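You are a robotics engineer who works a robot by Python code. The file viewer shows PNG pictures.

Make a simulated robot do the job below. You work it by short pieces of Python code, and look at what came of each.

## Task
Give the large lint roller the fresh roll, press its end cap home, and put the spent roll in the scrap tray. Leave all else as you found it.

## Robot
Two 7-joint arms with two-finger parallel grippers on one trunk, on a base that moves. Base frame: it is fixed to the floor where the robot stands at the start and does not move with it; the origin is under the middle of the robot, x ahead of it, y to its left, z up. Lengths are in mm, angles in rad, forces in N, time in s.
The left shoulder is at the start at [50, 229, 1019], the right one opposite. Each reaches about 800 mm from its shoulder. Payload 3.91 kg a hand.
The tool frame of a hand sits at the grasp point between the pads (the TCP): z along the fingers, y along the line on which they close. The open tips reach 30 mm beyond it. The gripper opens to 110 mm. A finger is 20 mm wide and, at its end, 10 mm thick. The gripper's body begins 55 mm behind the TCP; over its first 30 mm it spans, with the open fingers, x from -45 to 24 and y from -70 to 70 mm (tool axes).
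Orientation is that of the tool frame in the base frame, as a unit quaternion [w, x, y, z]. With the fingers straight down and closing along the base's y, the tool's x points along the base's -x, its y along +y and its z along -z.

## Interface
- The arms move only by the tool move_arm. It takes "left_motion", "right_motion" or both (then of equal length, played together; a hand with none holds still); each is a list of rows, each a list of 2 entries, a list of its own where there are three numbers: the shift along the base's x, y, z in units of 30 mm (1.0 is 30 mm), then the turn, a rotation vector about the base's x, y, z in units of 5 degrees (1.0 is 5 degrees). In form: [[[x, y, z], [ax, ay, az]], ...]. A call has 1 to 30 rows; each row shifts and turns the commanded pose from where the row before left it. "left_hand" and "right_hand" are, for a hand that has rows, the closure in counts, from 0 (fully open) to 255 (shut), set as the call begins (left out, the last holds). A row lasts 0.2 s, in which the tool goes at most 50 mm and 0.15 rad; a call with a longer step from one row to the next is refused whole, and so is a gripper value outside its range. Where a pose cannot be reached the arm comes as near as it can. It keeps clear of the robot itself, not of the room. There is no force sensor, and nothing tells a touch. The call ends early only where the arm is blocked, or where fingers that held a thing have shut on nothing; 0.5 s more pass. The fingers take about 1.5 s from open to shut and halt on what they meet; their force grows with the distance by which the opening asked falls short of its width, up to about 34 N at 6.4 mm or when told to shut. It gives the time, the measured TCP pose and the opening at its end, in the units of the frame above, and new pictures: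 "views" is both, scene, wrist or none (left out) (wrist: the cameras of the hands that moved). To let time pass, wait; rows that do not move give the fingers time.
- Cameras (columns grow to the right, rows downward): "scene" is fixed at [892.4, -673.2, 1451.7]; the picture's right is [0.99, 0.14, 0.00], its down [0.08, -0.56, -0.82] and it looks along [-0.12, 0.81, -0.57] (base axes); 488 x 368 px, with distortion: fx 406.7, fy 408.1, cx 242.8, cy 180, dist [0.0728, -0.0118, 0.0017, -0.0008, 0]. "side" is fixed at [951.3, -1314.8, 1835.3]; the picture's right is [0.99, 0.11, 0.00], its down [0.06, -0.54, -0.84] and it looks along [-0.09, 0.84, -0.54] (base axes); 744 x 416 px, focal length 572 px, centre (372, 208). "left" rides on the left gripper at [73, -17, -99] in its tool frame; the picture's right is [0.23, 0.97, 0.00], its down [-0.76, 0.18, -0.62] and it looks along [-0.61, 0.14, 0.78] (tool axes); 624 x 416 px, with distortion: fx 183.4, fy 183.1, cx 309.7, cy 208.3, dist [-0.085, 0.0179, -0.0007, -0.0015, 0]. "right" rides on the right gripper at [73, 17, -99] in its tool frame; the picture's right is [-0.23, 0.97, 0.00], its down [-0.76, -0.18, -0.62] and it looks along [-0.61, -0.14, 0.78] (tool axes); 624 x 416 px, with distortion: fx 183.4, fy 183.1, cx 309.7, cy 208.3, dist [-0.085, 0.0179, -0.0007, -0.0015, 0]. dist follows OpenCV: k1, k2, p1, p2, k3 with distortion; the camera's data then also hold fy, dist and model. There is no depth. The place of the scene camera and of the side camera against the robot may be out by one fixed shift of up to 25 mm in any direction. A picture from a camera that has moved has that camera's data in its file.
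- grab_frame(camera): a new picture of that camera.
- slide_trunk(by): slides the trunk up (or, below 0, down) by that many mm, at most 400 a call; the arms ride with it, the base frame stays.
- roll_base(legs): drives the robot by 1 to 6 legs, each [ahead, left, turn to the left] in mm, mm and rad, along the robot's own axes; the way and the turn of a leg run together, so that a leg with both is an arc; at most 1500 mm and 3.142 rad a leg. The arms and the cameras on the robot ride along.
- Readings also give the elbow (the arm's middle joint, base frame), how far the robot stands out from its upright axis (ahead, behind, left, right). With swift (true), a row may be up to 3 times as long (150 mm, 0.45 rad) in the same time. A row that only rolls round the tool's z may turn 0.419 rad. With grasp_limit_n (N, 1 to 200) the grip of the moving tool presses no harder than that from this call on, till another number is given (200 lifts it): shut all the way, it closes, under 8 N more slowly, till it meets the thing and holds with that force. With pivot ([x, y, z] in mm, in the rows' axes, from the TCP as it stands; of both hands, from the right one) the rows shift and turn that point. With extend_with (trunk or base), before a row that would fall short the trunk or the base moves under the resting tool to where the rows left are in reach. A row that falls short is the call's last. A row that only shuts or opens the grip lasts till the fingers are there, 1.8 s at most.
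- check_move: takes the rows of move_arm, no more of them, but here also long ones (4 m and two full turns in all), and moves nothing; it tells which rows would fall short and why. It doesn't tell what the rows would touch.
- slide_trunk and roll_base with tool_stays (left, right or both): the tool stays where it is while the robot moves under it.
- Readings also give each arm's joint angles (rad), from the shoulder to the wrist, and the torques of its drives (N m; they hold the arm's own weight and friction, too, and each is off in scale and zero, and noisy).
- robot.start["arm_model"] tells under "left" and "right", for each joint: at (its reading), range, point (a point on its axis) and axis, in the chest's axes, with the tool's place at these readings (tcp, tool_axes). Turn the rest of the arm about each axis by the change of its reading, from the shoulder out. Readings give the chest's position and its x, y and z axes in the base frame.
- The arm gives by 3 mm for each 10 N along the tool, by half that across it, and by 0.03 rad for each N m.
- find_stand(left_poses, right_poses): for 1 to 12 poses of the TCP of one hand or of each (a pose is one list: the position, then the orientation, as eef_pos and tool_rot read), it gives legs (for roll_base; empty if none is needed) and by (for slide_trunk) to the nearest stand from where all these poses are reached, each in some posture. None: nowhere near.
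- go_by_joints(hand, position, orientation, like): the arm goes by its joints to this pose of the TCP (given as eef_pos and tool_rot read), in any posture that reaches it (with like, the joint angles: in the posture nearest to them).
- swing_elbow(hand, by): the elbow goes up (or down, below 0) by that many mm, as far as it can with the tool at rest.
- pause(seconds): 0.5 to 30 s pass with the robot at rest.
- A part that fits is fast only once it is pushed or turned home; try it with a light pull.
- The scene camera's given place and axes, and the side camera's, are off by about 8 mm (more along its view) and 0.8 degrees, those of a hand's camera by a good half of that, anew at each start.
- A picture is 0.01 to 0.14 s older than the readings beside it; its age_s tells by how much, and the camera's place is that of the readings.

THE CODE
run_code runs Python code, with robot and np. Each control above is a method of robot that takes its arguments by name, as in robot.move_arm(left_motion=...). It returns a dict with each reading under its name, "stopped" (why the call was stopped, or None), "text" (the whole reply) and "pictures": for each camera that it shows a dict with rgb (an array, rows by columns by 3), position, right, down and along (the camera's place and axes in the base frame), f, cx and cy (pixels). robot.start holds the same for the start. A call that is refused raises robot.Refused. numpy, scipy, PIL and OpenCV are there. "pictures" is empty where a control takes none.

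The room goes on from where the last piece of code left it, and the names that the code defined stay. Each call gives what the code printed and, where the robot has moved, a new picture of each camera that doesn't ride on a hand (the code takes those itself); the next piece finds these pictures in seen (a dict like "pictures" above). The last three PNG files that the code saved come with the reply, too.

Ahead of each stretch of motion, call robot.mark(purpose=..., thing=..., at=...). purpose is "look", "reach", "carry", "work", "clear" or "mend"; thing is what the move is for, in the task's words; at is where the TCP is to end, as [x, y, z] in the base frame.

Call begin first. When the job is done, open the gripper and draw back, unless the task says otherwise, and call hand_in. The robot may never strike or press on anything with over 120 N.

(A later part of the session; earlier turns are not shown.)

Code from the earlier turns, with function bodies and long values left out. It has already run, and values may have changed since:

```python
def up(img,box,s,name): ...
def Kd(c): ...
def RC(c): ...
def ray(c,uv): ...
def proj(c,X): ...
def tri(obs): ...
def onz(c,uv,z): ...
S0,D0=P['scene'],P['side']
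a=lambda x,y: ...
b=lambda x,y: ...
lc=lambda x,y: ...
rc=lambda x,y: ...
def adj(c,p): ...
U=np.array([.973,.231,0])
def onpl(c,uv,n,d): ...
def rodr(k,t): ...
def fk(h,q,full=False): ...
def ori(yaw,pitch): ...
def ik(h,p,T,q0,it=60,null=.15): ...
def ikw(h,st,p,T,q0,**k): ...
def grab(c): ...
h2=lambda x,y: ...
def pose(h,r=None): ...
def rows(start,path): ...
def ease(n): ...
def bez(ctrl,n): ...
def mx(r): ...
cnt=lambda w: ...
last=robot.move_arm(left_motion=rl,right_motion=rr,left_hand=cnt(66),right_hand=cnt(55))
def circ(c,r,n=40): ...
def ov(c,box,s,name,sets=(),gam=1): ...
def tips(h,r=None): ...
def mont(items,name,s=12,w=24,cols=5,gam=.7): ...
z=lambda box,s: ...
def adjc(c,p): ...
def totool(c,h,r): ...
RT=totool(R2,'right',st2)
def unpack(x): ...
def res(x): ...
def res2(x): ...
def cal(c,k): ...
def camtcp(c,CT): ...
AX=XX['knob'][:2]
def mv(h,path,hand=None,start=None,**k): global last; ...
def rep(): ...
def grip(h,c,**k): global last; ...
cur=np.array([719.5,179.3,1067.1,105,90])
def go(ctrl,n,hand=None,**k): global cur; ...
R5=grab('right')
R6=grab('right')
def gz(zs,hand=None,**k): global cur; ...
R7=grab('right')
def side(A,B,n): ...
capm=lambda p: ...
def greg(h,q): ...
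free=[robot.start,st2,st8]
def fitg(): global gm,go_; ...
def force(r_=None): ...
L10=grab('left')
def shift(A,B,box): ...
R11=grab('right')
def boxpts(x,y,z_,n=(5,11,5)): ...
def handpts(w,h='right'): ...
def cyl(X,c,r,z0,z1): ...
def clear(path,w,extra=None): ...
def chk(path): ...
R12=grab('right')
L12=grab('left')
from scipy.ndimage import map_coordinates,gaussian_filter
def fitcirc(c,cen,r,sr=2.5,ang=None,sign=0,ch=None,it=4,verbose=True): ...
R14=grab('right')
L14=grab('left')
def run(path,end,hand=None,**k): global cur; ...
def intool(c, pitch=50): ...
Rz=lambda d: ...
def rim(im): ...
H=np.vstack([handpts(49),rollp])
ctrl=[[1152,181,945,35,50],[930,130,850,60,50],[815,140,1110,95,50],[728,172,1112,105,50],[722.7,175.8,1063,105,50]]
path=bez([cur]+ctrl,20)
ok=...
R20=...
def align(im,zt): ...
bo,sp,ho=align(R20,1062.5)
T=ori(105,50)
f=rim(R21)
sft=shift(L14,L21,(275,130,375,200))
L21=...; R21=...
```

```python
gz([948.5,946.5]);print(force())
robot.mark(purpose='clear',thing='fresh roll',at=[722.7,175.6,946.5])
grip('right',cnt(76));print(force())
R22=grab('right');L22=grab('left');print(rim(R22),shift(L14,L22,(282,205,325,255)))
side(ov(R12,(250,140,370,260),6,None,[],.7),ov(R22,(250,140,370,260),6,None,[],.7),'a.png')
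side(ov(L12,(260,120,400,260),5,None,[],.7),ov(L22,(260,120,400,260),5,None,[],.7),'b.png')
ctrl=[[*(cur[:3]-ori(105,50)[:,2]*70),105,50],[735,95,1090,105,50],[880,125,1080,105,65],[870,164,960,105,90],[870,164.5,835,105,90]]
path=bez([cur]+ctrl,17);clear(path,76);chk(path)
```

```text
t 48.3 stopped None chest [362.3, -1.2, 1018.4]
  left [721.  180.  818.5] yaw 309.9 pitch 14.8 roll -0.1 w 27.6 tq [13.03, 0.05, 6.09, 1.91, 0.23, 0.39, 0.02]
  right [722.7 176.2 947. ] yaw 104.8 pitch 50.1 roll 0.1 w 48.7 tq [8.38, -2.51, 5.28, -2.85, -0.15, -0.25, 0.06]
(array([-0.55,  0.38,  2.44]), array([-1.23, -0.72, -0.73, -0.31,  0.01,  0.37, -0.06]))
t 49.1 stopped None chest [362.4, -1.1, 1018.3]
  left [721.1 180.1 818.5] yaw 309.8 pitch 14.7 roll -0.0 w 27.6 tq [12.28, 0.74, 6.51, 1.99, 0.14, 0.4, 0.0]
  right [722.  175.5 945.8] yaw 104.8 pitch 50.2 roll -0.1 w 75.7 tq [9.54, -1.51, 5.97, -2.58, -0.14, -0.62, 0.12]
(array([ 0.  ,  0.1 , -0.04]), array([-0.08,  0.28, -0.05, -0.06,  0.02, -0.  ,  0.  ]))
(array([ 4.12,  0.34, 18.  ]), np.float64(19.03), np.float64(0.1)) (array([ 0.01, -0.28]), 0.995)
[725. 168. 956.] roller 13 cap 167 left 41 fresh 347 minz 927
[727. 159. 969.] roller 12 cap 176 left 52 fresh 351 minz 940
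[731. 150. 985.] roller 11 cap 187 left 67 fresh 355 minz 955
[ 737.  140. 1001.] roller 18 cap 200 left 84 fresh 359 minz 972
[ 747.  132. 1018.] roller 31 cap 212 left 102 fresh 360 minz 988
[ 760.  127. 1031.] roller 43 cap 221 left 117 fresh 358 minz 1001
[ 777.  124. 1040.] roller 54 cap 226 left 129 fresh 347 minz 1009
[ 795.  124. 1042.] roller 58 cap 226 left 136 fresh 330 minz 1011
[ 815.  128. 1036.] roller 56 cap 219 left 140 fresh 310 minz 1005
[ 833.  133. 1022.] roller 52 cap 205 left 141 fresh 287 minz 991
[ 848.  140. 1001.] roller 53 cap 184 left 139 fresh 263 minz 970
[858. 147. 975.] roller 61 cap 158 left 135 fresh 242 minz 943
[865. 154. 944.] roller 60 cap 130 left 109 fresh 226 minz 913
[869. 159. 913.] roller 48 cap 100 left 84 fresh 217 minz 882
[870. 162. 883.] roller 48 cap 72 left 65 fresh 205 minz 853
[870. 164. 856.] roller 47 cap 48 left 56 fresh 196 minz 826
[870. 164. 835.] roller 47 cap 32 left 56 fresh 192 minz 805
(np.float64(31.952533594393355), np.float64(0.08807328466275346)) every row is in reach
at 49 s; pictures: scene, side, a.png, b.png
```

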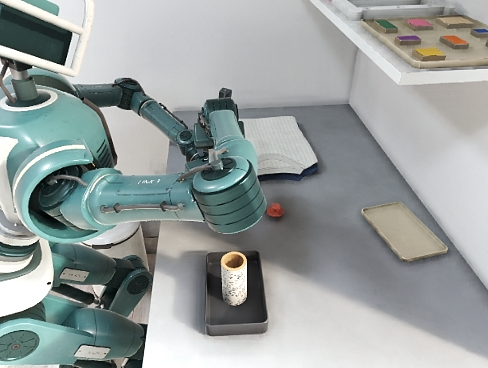

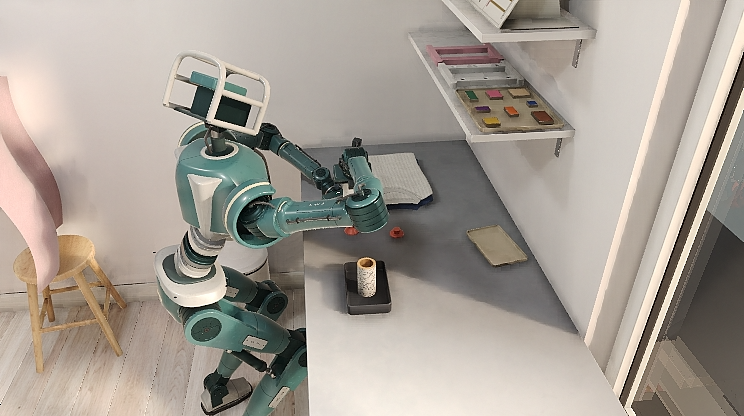

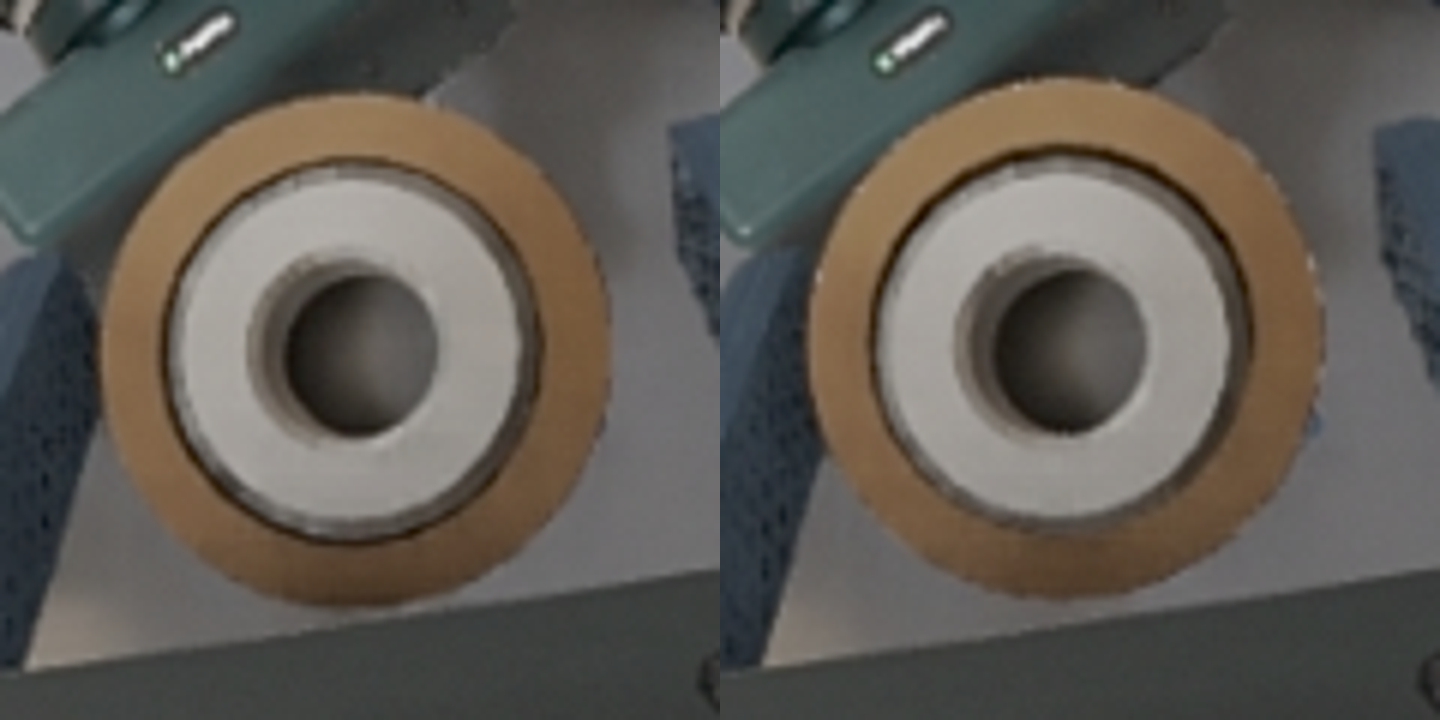

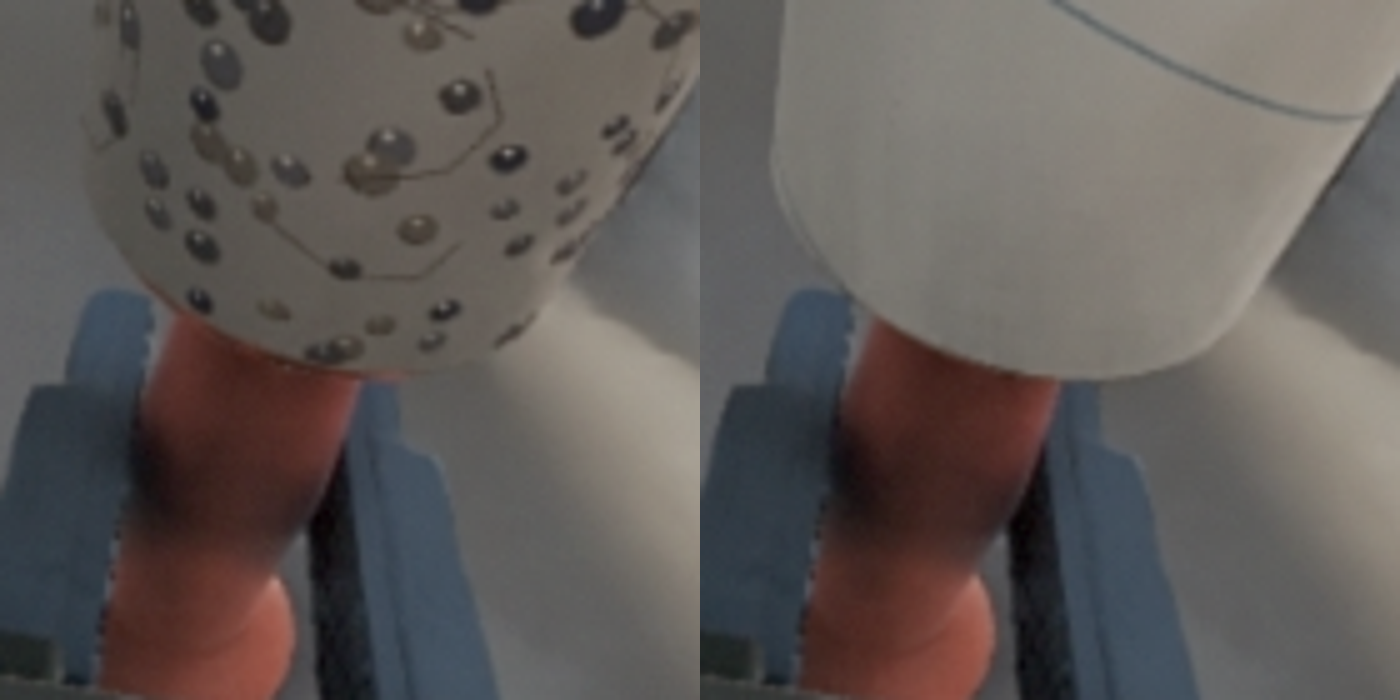

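```python
free.append(last);fitg()
robot.mark(purpose='reach',thing='end cap',at=[870,164.5,802])
run(path,ctrl[-1])
R23=grab('right')
def flange(im,zrel,ang=None,sr=4):
    c=intool(im,90);f_=fitcirc(c,[0,0,zrel],22.7,sr,ang=ang,ch=[1,-.5,-.5],sign=-1);return f_
print(flange(R11,-35),flange(R23,-35-32.5),camtcp(R23,RT)[0])
f_=flange(R23,-67.5)
ov(intool(R23,90),(260,120,370,220),8,'a.png',[circ(*f_[:2])],.7)
```

```text
t 53.0 stopped None chest [359.9, -0.4, 1019.8]
  left [721.  180.1 818.5] yaw 309.8 pitch 14.7 roll -0.0 w 27.6 tq [12.22, 0.43, 6.61, 1.92, 0.13, 0.35, -0.02]
  right [870.4 164.  835.6] yaw 105.1 pitch 89.8 roll 0.1 w 75.7 tq [14.38, -0.24, 6.25, -2.04, -0.1, 0.05, 0.12]
(array([ 0.29, -0.05, -0.4 ]), array([0.35, 0.41, 0.08, 0.25, 0.03, 0.01, 0.  ]))
(array([  0.93,   0.27, -35.  ]), np.float64(22.89), np.float64(0.2)) (array([  0.94,   2.02, -67.5 ]), np.float64(22.98), np.float64(0.2)) [871.37 162.56 835.34]
at 53 s; pictures: scene, side, a.png
```

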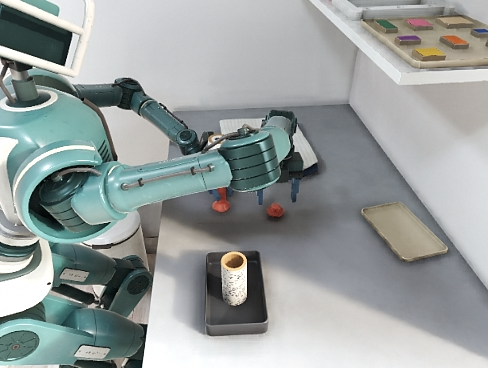

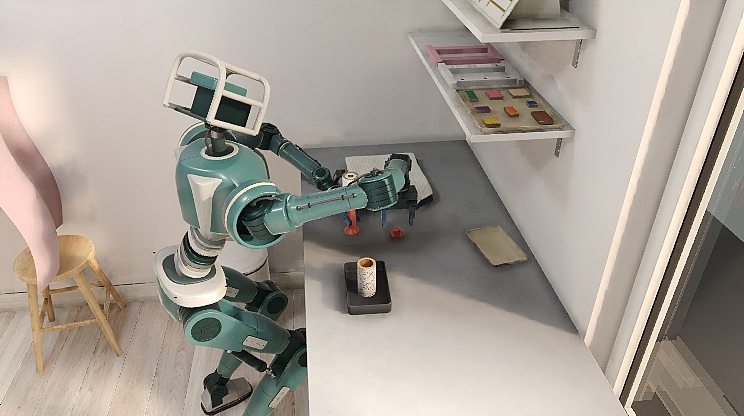

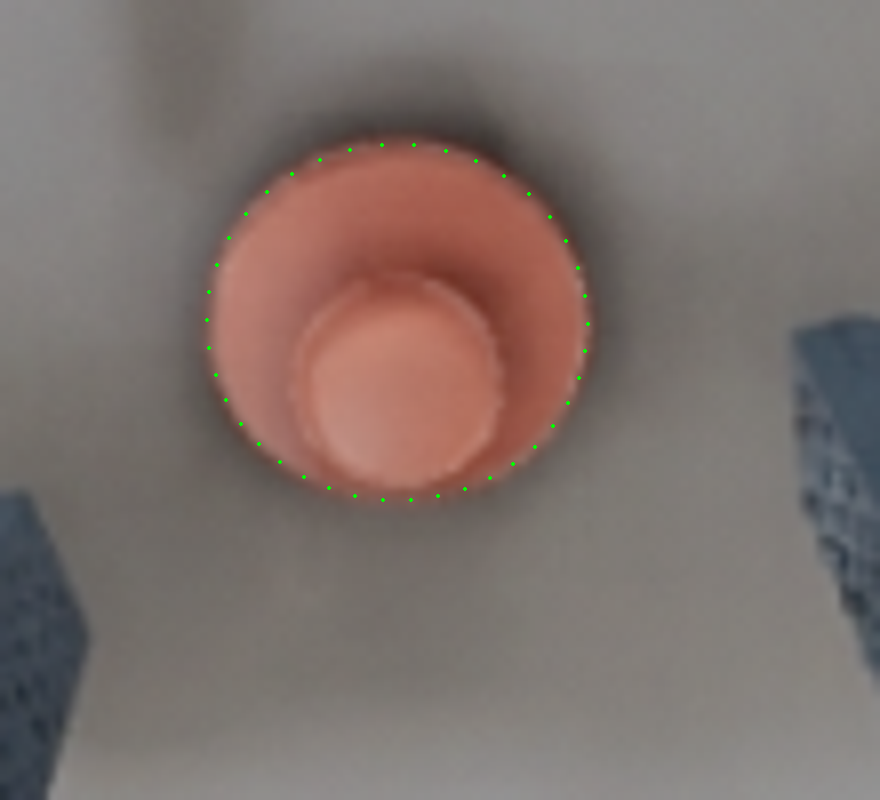

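```python
free.append(last);fitg()
tg=[869.0,164.2,802,105,90]
run(bez([cur,tg],4),tg,cnt(42))
R24=grab('right');f_=flange(R24,-35,sr=2.5);print(f_)
if abs(f_[0][1]-.27)<1.3 and abs(f_[0][0]-.9)<2:
    grip('right',255,grasp_limit_n=200);print(force())
R25=grab('right');L25=grab('left')
side(ov(R24,(270,140,360,220),8,None,[],.7),ov(R25,(270,140,360,220),8,None,[],.7),'a.png')
side(ov(L10,(180,115,260,185),8,None,[],.7),ov(L25,(180,115,260,185),8,None,[],.7),'b.png')
```

```text
t 54.3 stopped None chest [360.0, -0.4, 1019.8]
  left [721.1 180.1 818.5] yaw 309.8 pitch 14.7 roll -0.0 w 27.6 tq [12.07, 0.17, 6.64, 1.94, 0.13, 0.35, -0.04]
  right [870.  163.  804.3] yaw 105.1 pitch 90.1 roll -0.2 w 48.2 tq [13.67, -0.97, 6.1, -2.05, -0.07, 0.04, 0.11]
(array([ 0.13, -0.31,  0.59]), array([-0.55, -0.55, -0.03, -0.01,  0.06, -0.01, -0.01]))
(array([  1.31,   0.2 , -35.  ]), np.float64(23.06), np.float64(0.24))
t 54.9 stopped None chest [359.8, -0.4, 1019.8]
  left [721.  180.1 818.5] yaw 309.8 pitch 14.7 roll -0.0 w 27.6 tq [12.14, 0.36, 6.7, 2.03, 0.16, 0.38, -0.02]
  right [868.9 163.3 805. ] yaw 105.1 pitch 90.1 roll -0.2 w 21.2 tq [13.19, -0.57, 5.68, -1.87, -0.17, 0.0, 0.12]
(array([-0.26, -0.15,  2.07]), array([-1.03, -0.15, -0.46,  0.18, -0.04, -0.05,  0.  ]))
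at 55 s; pictures: scene, side, a.png, b.png
```

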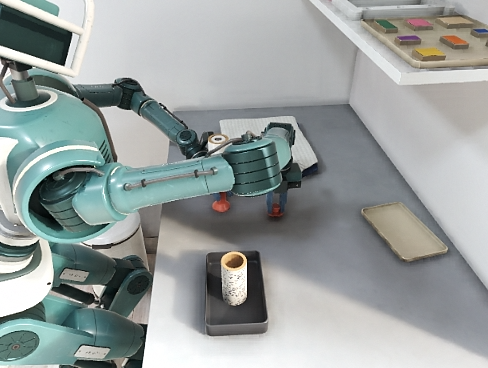

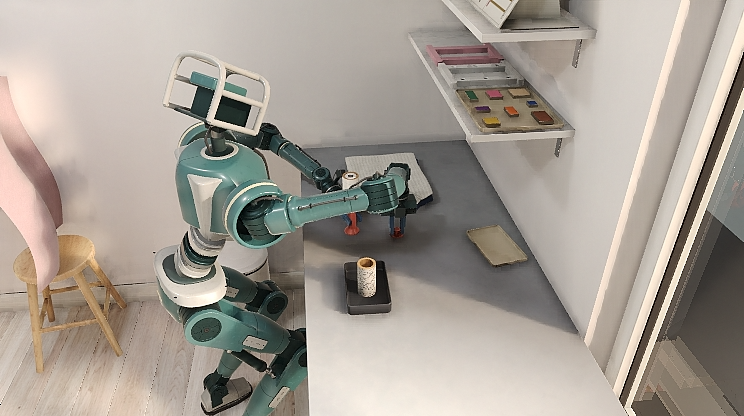

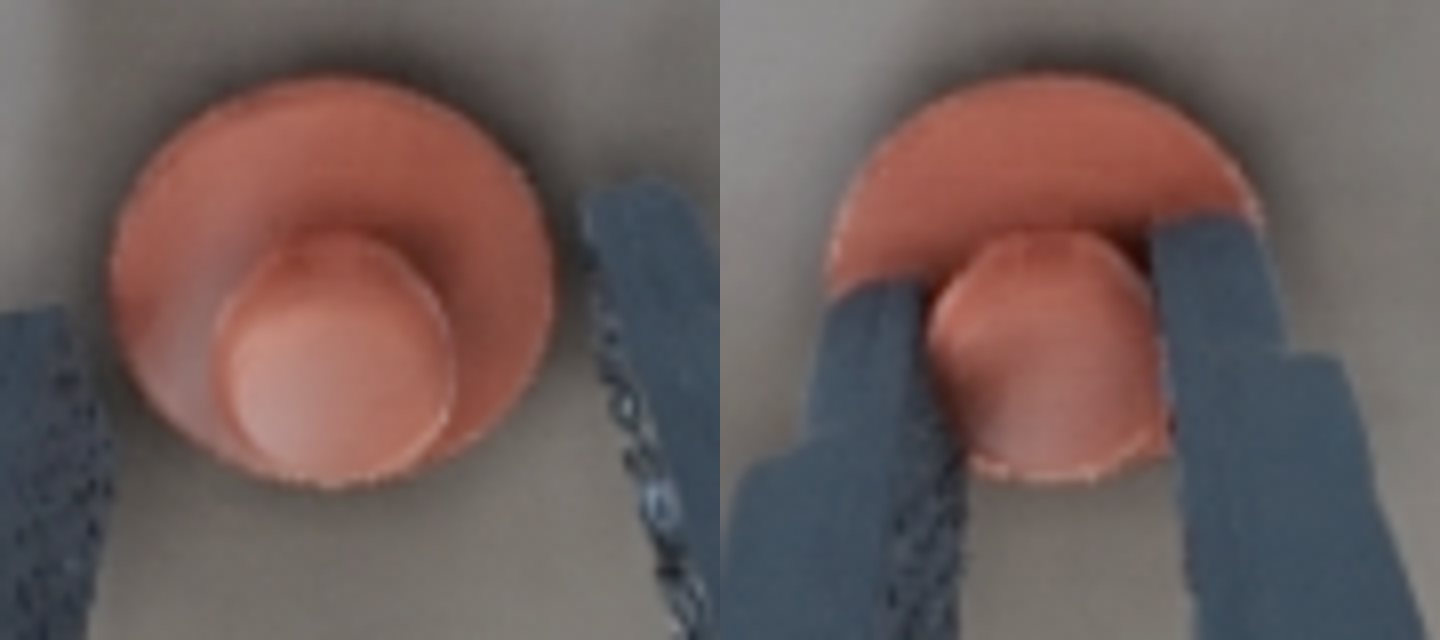

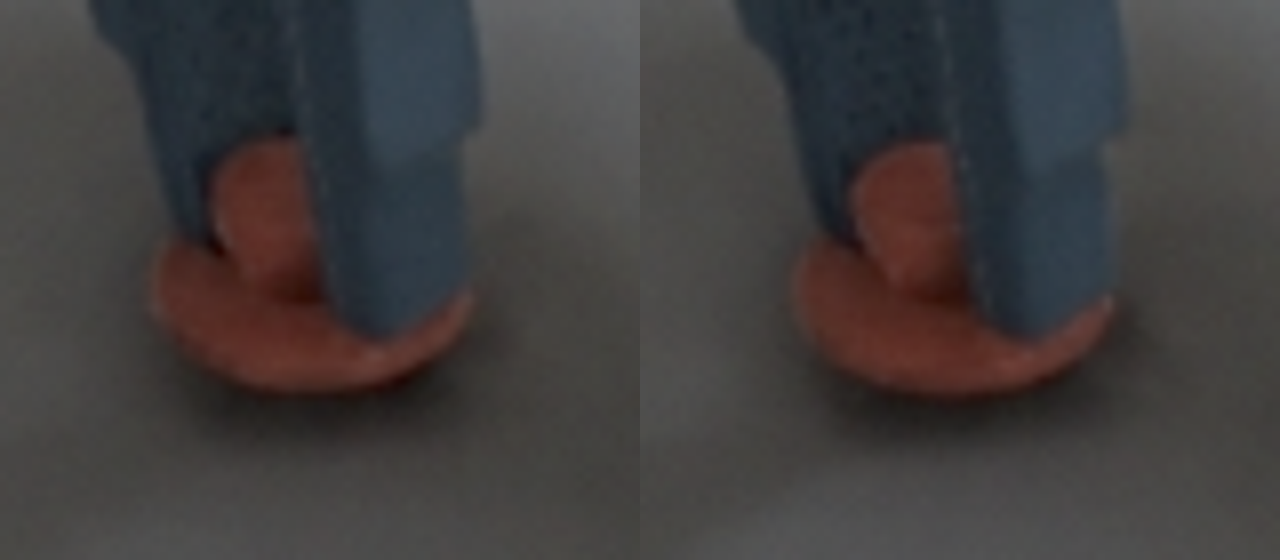

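```python
ctrl=[[870,164,1000,105,90],[850,166,1085,105,90],[724,176,1090,105,90],[722.6,176.1,1030,105,90]]
path=bez([cur]+ctrl,14);cap_=np.vstack([circ([0,0,37],23,16),circ([0,0,48],8,8)]);clear(path,21,cap_);chk(path)
robot.mark(purpose='carry',thing='end cap',at=[722.6,176.1,1012])
run(path,ctrl[-1])
R26=grab('right');S26=grab('scene');print(camtcp(R26,RT)[0])
def capalign(im,zt):
    c=intool(im,90);an=np.arange(-70,71,3)
    return fitcirc(c,[1,0,-35],22.9,2,ang=np.arange(-55,56,3),ch=[1,-1,0],sign=-1),fitcirc(c,[1,0,965-zt],25,3,ang=np.arange(-85,86,3),ch=[1,0,-1],sign=-1)
print(capalign(R7,1057));print(capalign(R26,1031))
ov(intool(R26,90),(265,115,360,210),10,'a.png',[circ([1.5,.2,-35],23),circ([1.5,.2,-66],25),circ([1.5,.2,-66],16.6)],.8)
ov(cal(S26,'scene'),(190,105,250,165),14,'b.png',[circ([*AX,965],25),circ([*AX,996],23)])
```

```text
[869. 164. 835.] roller 46 cap 1 left 76 fresh 193 minz 787
[868. 164. 874.] roller 45 cap 40 left 83 fresh 203 minz 826
[865. 165. 915.] roller 42 cap 81 left 98 fresh 223 minz 867
[859. 165. 956.] roller 57 cap 122 left 123 fresh 250 minz 908
[849. 166. 992.] roller 75 cap 158 left 140 fresh 280 minz 944
[ 835.  167. 1022.] roller 66 cap 188 left 135 fresh 305 minz 974
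[ 817.  169. 1044.] roller 62 cap 213 left 131 fresh 331 minz 996
[ 796.  170. 1058.] roller 61 cap 231 left 126 fresh 355 minz 1010
[ 775.  172. 1065.] roller 55 cap 243 left 119 fresh 377 minz 1017
[ 756.  173. 1064.] roller 50 cap 249 left 110 fresh 394 minz 1016
[ 740.  175. 1059.] roller 45 cap 250 left 100 fresh 404 minz 1011
[ 730.  176. 1050.] roller 36 cap 247 left 88 fresh 407 minz 1002
[ 724.  176. 1040.] roller 26 cap 241 left 77 fresh 405 minz 992
[ 723.  176. 1030.] roller 16 cap 234 left 69 fresh 401 minz 982
(np.float64(41.61979311816744), np.float64(9.644155049097719e-16)) every row is in reach
t 58.2 stopped None chest [359.8, -0.4, 1020.3]
  left [721.  180.1 818.5] yaw 309.8 pitch 14.7 roll -0.0 w 27.6 tq [12.09, 0.62, 6.59, 2.02, 0.1, 0.37, -0.03]
  right [ 720.9  174.2 1030.3] yaw 105.1 pitch 90.1 roll 0.1 w 20.9 tq [10.91, 0.77, 5.28, -3.96, -0.15, -0.07, 0.18]
(array([-0.3 , -0.43,  0.41]), array([-0.15,  0.36, -0.03,  0.09, -0.02, -0.11,  0.06]))
[ 721.22  174.14 1030.44]
((array([  2.24,   0.11, -35.  ]), np.float64(21.83), np.float64(0.1)), (array([  1.69,   0.36, -92.  ]), np.float64(25.01), np.float64(0.17)))
((array([  2.4 ,   0.22, -35.  ]), np.float64(22.56), np.float64(0.11)), (array([  3.12,  -0.85, -66.  ]), np.float64(25.01), np.float64(0.14)))
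at 58 s; pictures: scene, side, a.png, b.png
```

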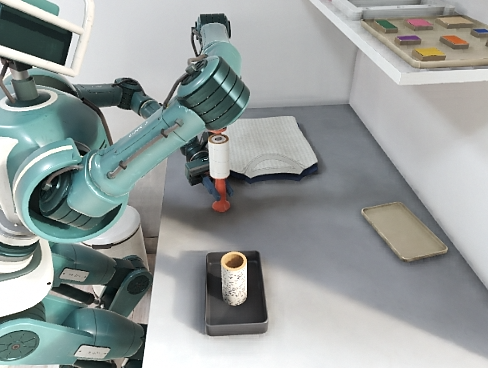

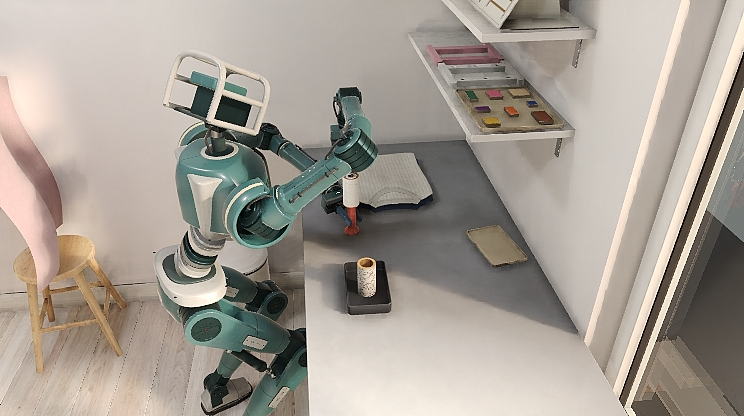

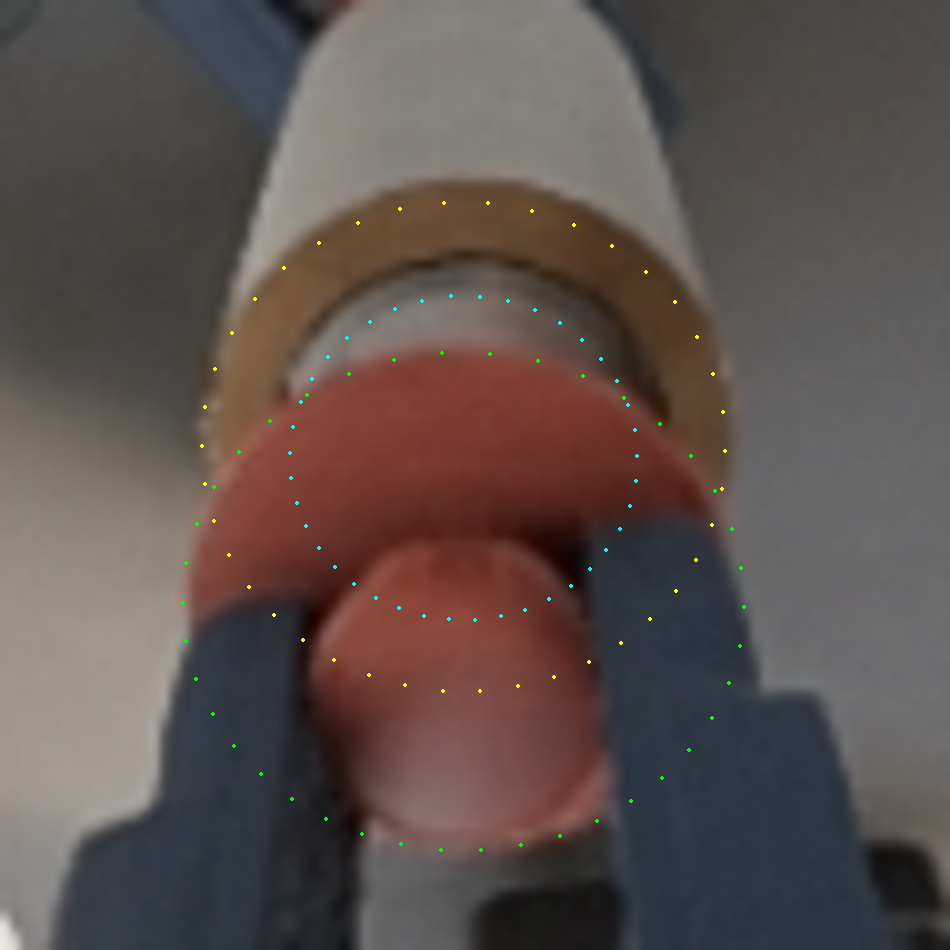

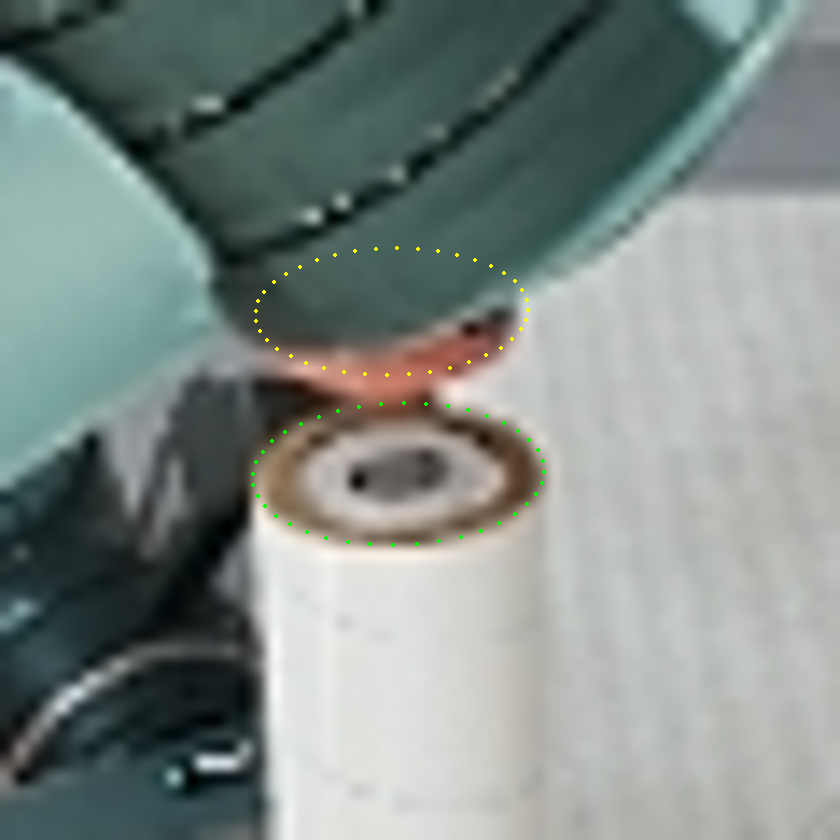

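```python
free.append(last);fitg()
T=ori(105,90)
run([(np.array([723.0,176.6,z_]),T) for z_ in(1023,1017,1013,1010,1007.5)],[723.0,176.6,1007.5,105,90])
R27=grab('right');S27=grab('scene');L27=grab('left');print(camtcp(R27,RT)[0],capalign(R27,1008.5),shift(L25,L27,(275,130,375,200)),shift(R26,R27,(298,165,325,200)))
ov(intool(R27,90),(265,115,360,210),9,'a.png',[],.8)
ov(cal(S27,'scene'),(190,105,250,165),12,'b.png',[])
```

```text
t 59.6 stopped None chest [360.0, -0.4, 1020.3]
  left [721.1 180.1 818.5] yaw 309.8 pitch 14.7 roll -0.0 w 27.6 tq [12.36, 0.84, 6.53, 2.07, 0.14, 0.38, -0.02]
  right [ 721.7  174.6 1007.3] yaw 105.1 pitch 90.0 roll 0.0 w 20.9 tq [10.7, 0.59, 5.19, -3.86, -0.21, 0.0, 0.16]
(array([-0.47,  0.04,  0.92]), array([-0.51,  0.21, -0.24,  0.02, -0.08, -0.03,  0.04]))
[ 724.29  175.66 1007.53] ((array([  2.  ,   0.07, -35.  ]), np.float64(22.92), np.float64(0.12)), (array([  3.48,  -0.18, -43.5 ]), np.float64(24.74), np.float64(0.23))) (array([-0.17, -0.08]), 0.976) (array([-0.01,  0.23]), 0.982)
at 60 s; pictures: scene, side, a.png, b.png
```

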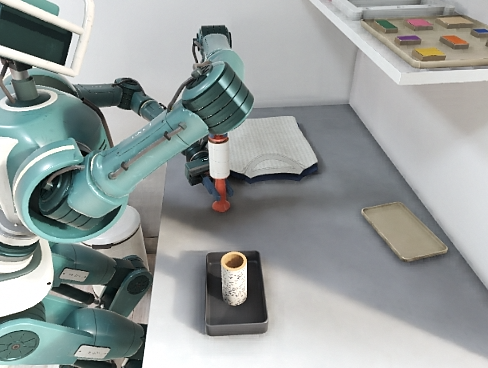

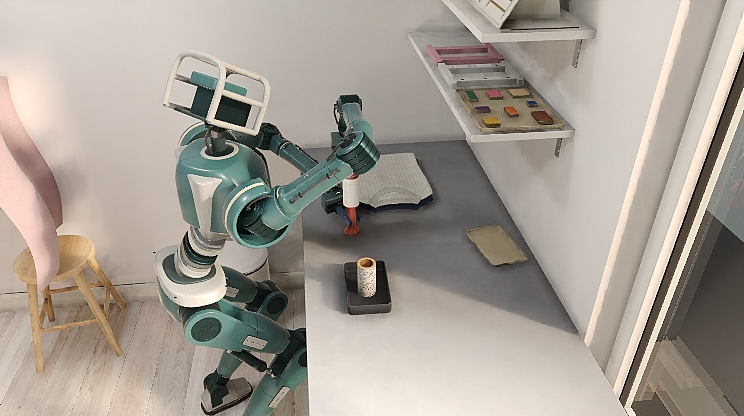

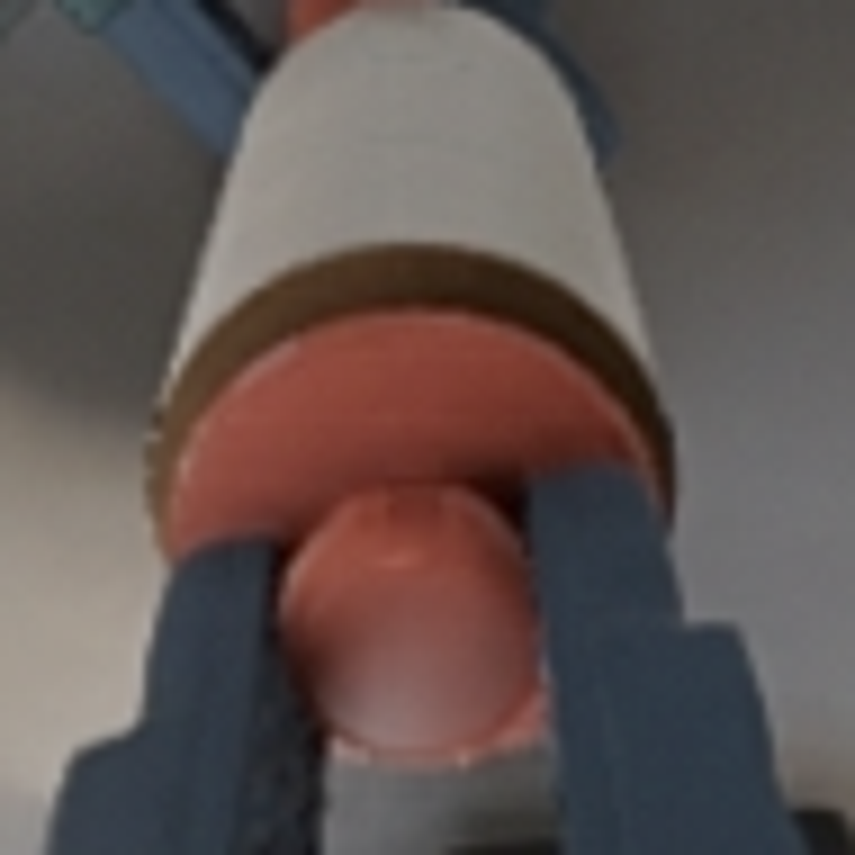

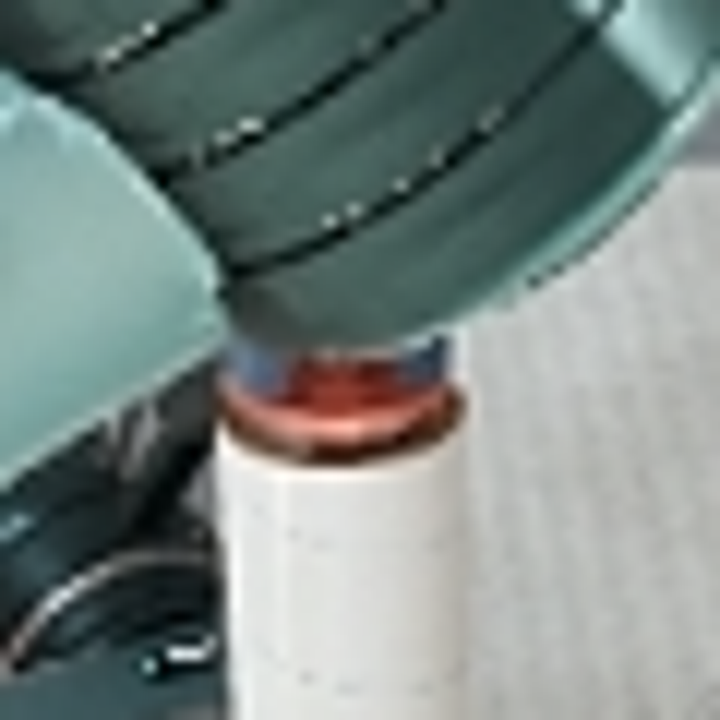

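```python
robot.mark(purpose='work',thing='end cap',at=[723,176.6,1001])
gz([1004,1001,998.5,996.5,995]);print(force())
R28=grab('right');S28=grab('scene');L28=grab('left');print(camtcp(R28,RT)[0],capalign(R28,1002),capalign(R6,1002),shift(L25,L28,(275,130,375,200)),shift(R26,R28,(298,165,325,200)))
side(ov(R6,(270,130,360,220),8,None,[],.7),ov(R28,(270,130,360,220),8,None,[],.7),'a.png')
side(ov(S0,(195,115,245,165),12,None,[]),ov(S28,(195,115,245,165),12,None,[]),'b.png')
```

```text
t 60.8 stopped None chest [361.4, -1.5, 1019.4]
  left [720.9 180.  818.3] yaw 309.7 pitch 14.8 roll -0.1 w 27.6 tq [12.98, 0.12, 6.83, 3.05, 0.21, 0.13, 0.01]
  right [ 722.1  174.7 1002.8] yaw 105.0 pitch 89.6 roll 0.3 w 20.9 tq [5.67, -1.62, 1.1, -0.42, -0.04, -0.23, 0.18]
(array([ 0.06, -1.42, 17.95]), array([-5.56, -1.98, -4.36,  3.42,  0.09, -0.25,  0.06]))
[ 722.8   174.39 1002.98] ((array([  2.67,   0.2 , -35.  ]), np.float64(22.28), np.float64(0.12)), (array([ -1.17,   1.24, -37.  ]), np.float64(25.11), np.float64(0.28))) ((array([  1.65,   0.15, -35.  ]), np.float64(22.46), np.float64(0.11)), (array([ -2.54,   1.02, -37.  ]), np.float64(25.75), np.float64(0.3))) (array([-0.12, -0.14]), 0.977) (array([-0.02,  0.23]), 0.958)
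at 61 s; pictures: scene, side, a.png, b.png
```

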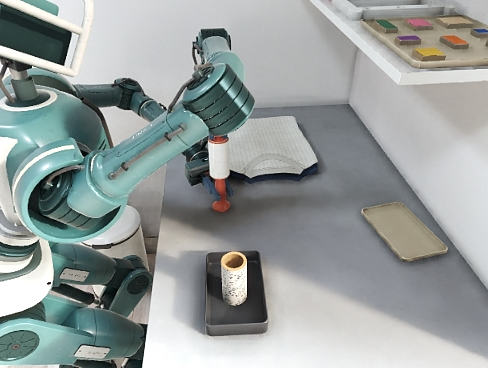

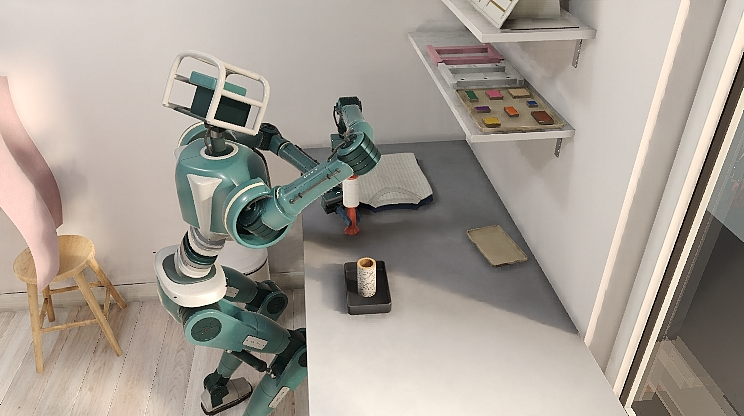

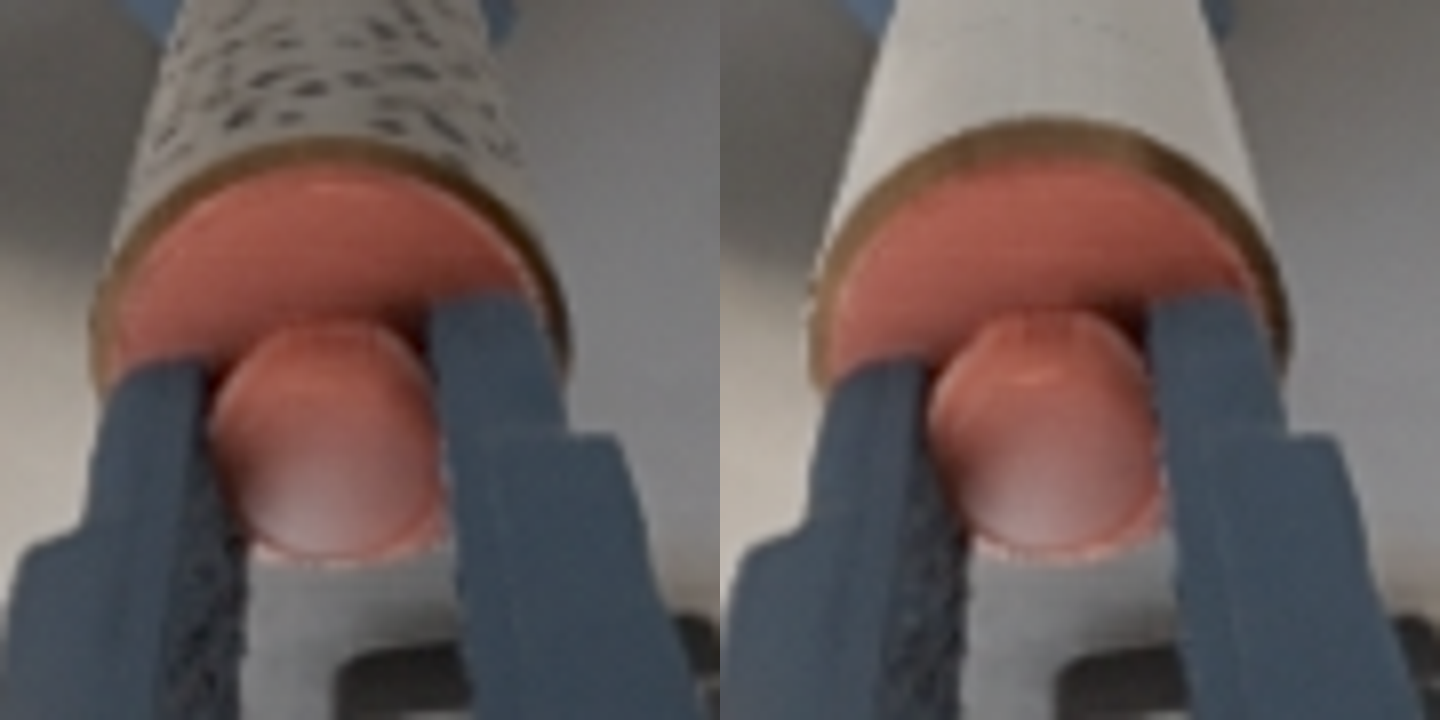

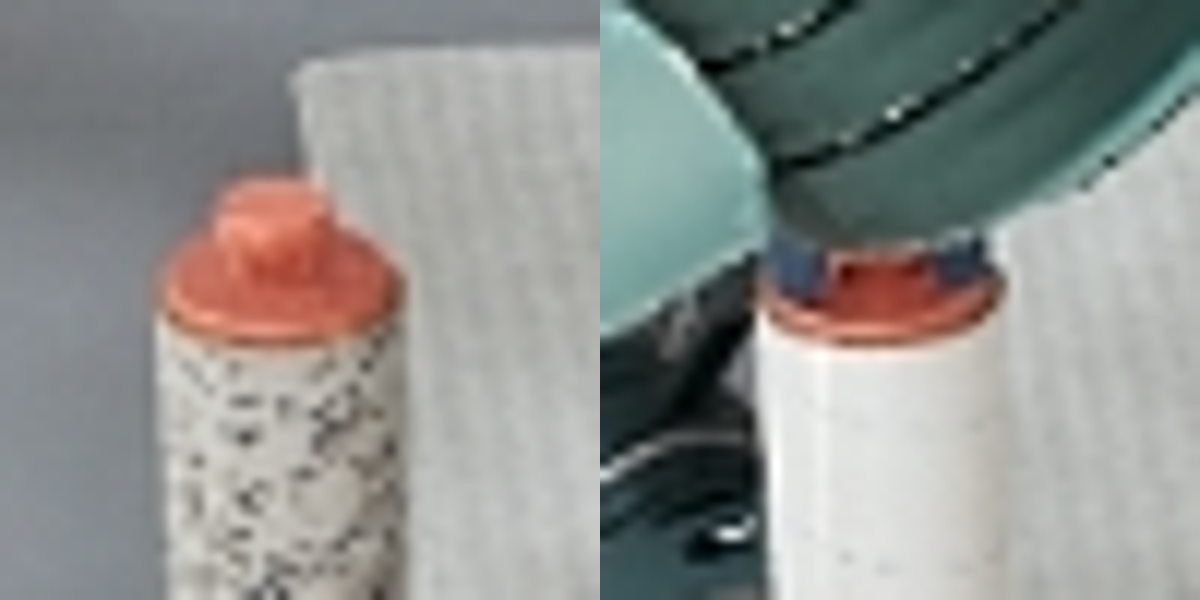

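```python
gz([992.5,990.5,989]);print(force())
R29=grab('right');S29=grab('scene');L29=grab('left');print(camtcp(R29,RT)[0],shift(L25,L29,(275,130,375,200)),shift(R28,R29,(298,165,325,200)))
def edges(im):
    c=intool(im,90);I=im['rgb'].astype(float);xs=np.arange(18,32,.1);out=[]
    prof=np.mean([[map_coordinates(I[...,k],proj(c,np.c_[1.5+(xs-1.5)*np.cos(t),(xs-1.5)*np.sin(t),0*xs-37]).T[::-1],order=1) for k in range(3)] for t in np.radians(np.arange(-25,26,2))],0)
    g=np.gradient(gaussian_filter(prof[1],3));e1=xs[(xs<25.2)][g[xs<25.2].argmax()]
    gb=np.gradient(gaussian_filter(prof[2],3));gr_=np.gradient(gaussian_filter(prof[0]-prof[1],3))
    return round(xs[gr_.argmin()],1),round(xs[gb.argmax()],1)
print([edges(i) for i in(R5,R6,R27,R28,R29)])
side(ov(R28,(270,130,360,220),8,None,[],.7),ov(R29,(270,130,360,220),8,None,[],.7),'a.png')
side(ov(S28,(195,115,245,165),12,None,[]),ov(S29,(195,115,245,165),12,None,[]),'b.png')
```

```text
t 61.7 stopped None chest [361.1, -1.6, 1019.4]
  left [720.9 180.1 818.3] yaw 309.9 pitch 14.7 roll 0.1 w 27.6 tq [13.32, -0.93, 6.67, 3.46, 0.29, -0.01, -0.02]
  right [ 722.5  175.  1002.8] yaw 105.1 pitch 89.5 roll 0.3 w 21.2 tq [1.25, -2.1, -1.65, 0.18, -0.38, -0.17, 0.08]
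(array([-1.94, -0.6 , 27.44]), array([-10.  ,  -2.44,  -7.13,   4.01,  -0.25,  -0.19,  -0.04]))
[ 723.04  174.92 1002.78] (array([-0.13, -0.08]), 0.978) (array([-0.03, -0.01]), 0.997)
[(np.float64(22.5), np.float64(25.5)), (np.float64(23.4), np.float64(26.3)), (np.float64(24.3), np.float64(29.9)), (np.float64(24.2), np.float64(28.0)), (np.float64(24.1), np.float64(27.9))]
at 62 s; pictures: scene, side, a.png, b.png
```

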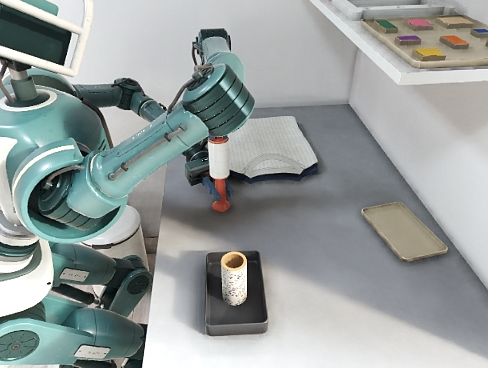

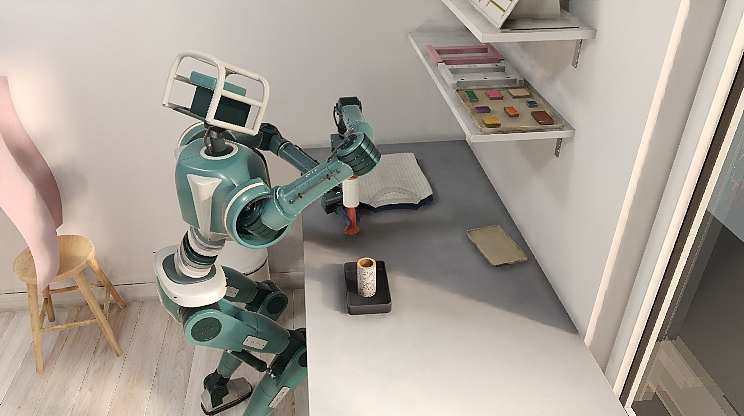

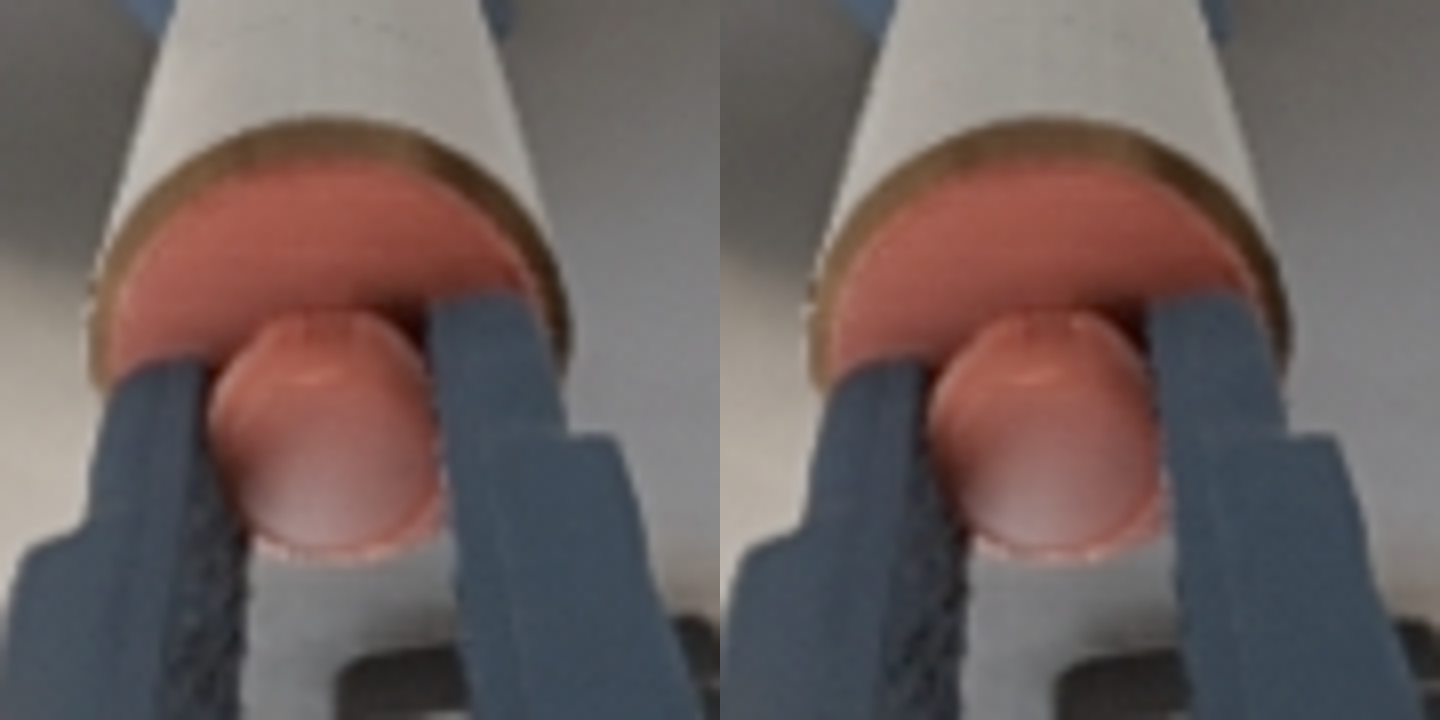

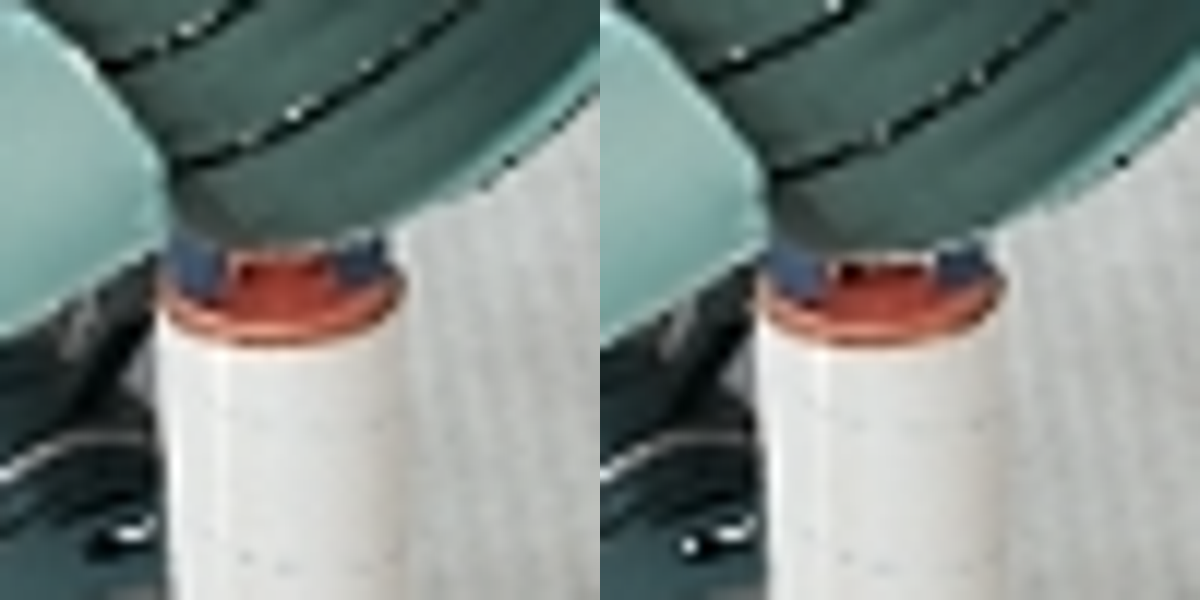

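```python
gz([995,1001,1003.5,1005]);print(force())
R30=grab('right');S30=grab('scene');L30=grab('left');print(camtcp(R30,RT)[0],edges(R30),shift(L25,L30,(190,125,250,170)))
side(ov(R29,(270,130,360,220),8,None,[],.7),ov(R30,(270,130,360,220),8,None,[],.7),'a.png')
side(ov(S29,(195,115,245,165),12,None,[]),ov(S30,(195,115,245,165),12,None,[]),'b.png')
```

```text
t 62.7 stopped None chest [361.7, 0.5, 1018.0]
  left [719.3 179.8 820.5] yaw 309.7 pitch 14.6 roll 0.2 w 27.6 tq [11.85, 1.09, 5.2, 2.06, -0.1, 0.24, -0.1]
  right [ 722.8  175.6 1004.5] yaw 105.0 pitch 90.0 roll 0.0 w 21.3 tq [12.62, -0.16, 6.09, -4.1, -0.17, 0.18, 0.15]
(array([ 0.29,  0.65, -2.71]), array([ 1.36, -0.56,  0.62, -0.25, -0.04,  0.16,  0.03]))
Traceback (most recent call last):
  File "code49", line 3, in <module>
    R30=grab('right');S30=grab('scene');L30=grab('left');print(camtcp(R30,RT)[0],edges(R30),shift(L25,L30,(190,125,250,170)))
                                                                                            ~~~~~^^^^^^^^^^^^^^^^^^^^^^^^^^^
  File "code25", line 6, in shift
    cc,W=cv2.findTransformECC(t,f(B),W,cv2.MOTION_TRANSLATION,(3,100,1e-5),None,1);return (W[:,2]-box[:2]).round(2),round(cc,3)
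         ~~~~~~~~~~~~~~~~~~~~^^^^^^^^^^^^^^^^^^^^^^^^^^^^^^^^^^^^^^^^^^^^^^^^^^^^^
cv2.error: OpenCV(4.12.0) /io/opencv/modules/video/src/ecc.cpp:589: error: (-7:Iterations do not converge) The algorithm stopped before its convergence. The correlation is going to be minimized. Images may be uncorrelated or non-overlapped in function 'findTransformECC'
at 63 s; pictures: scene, side
```

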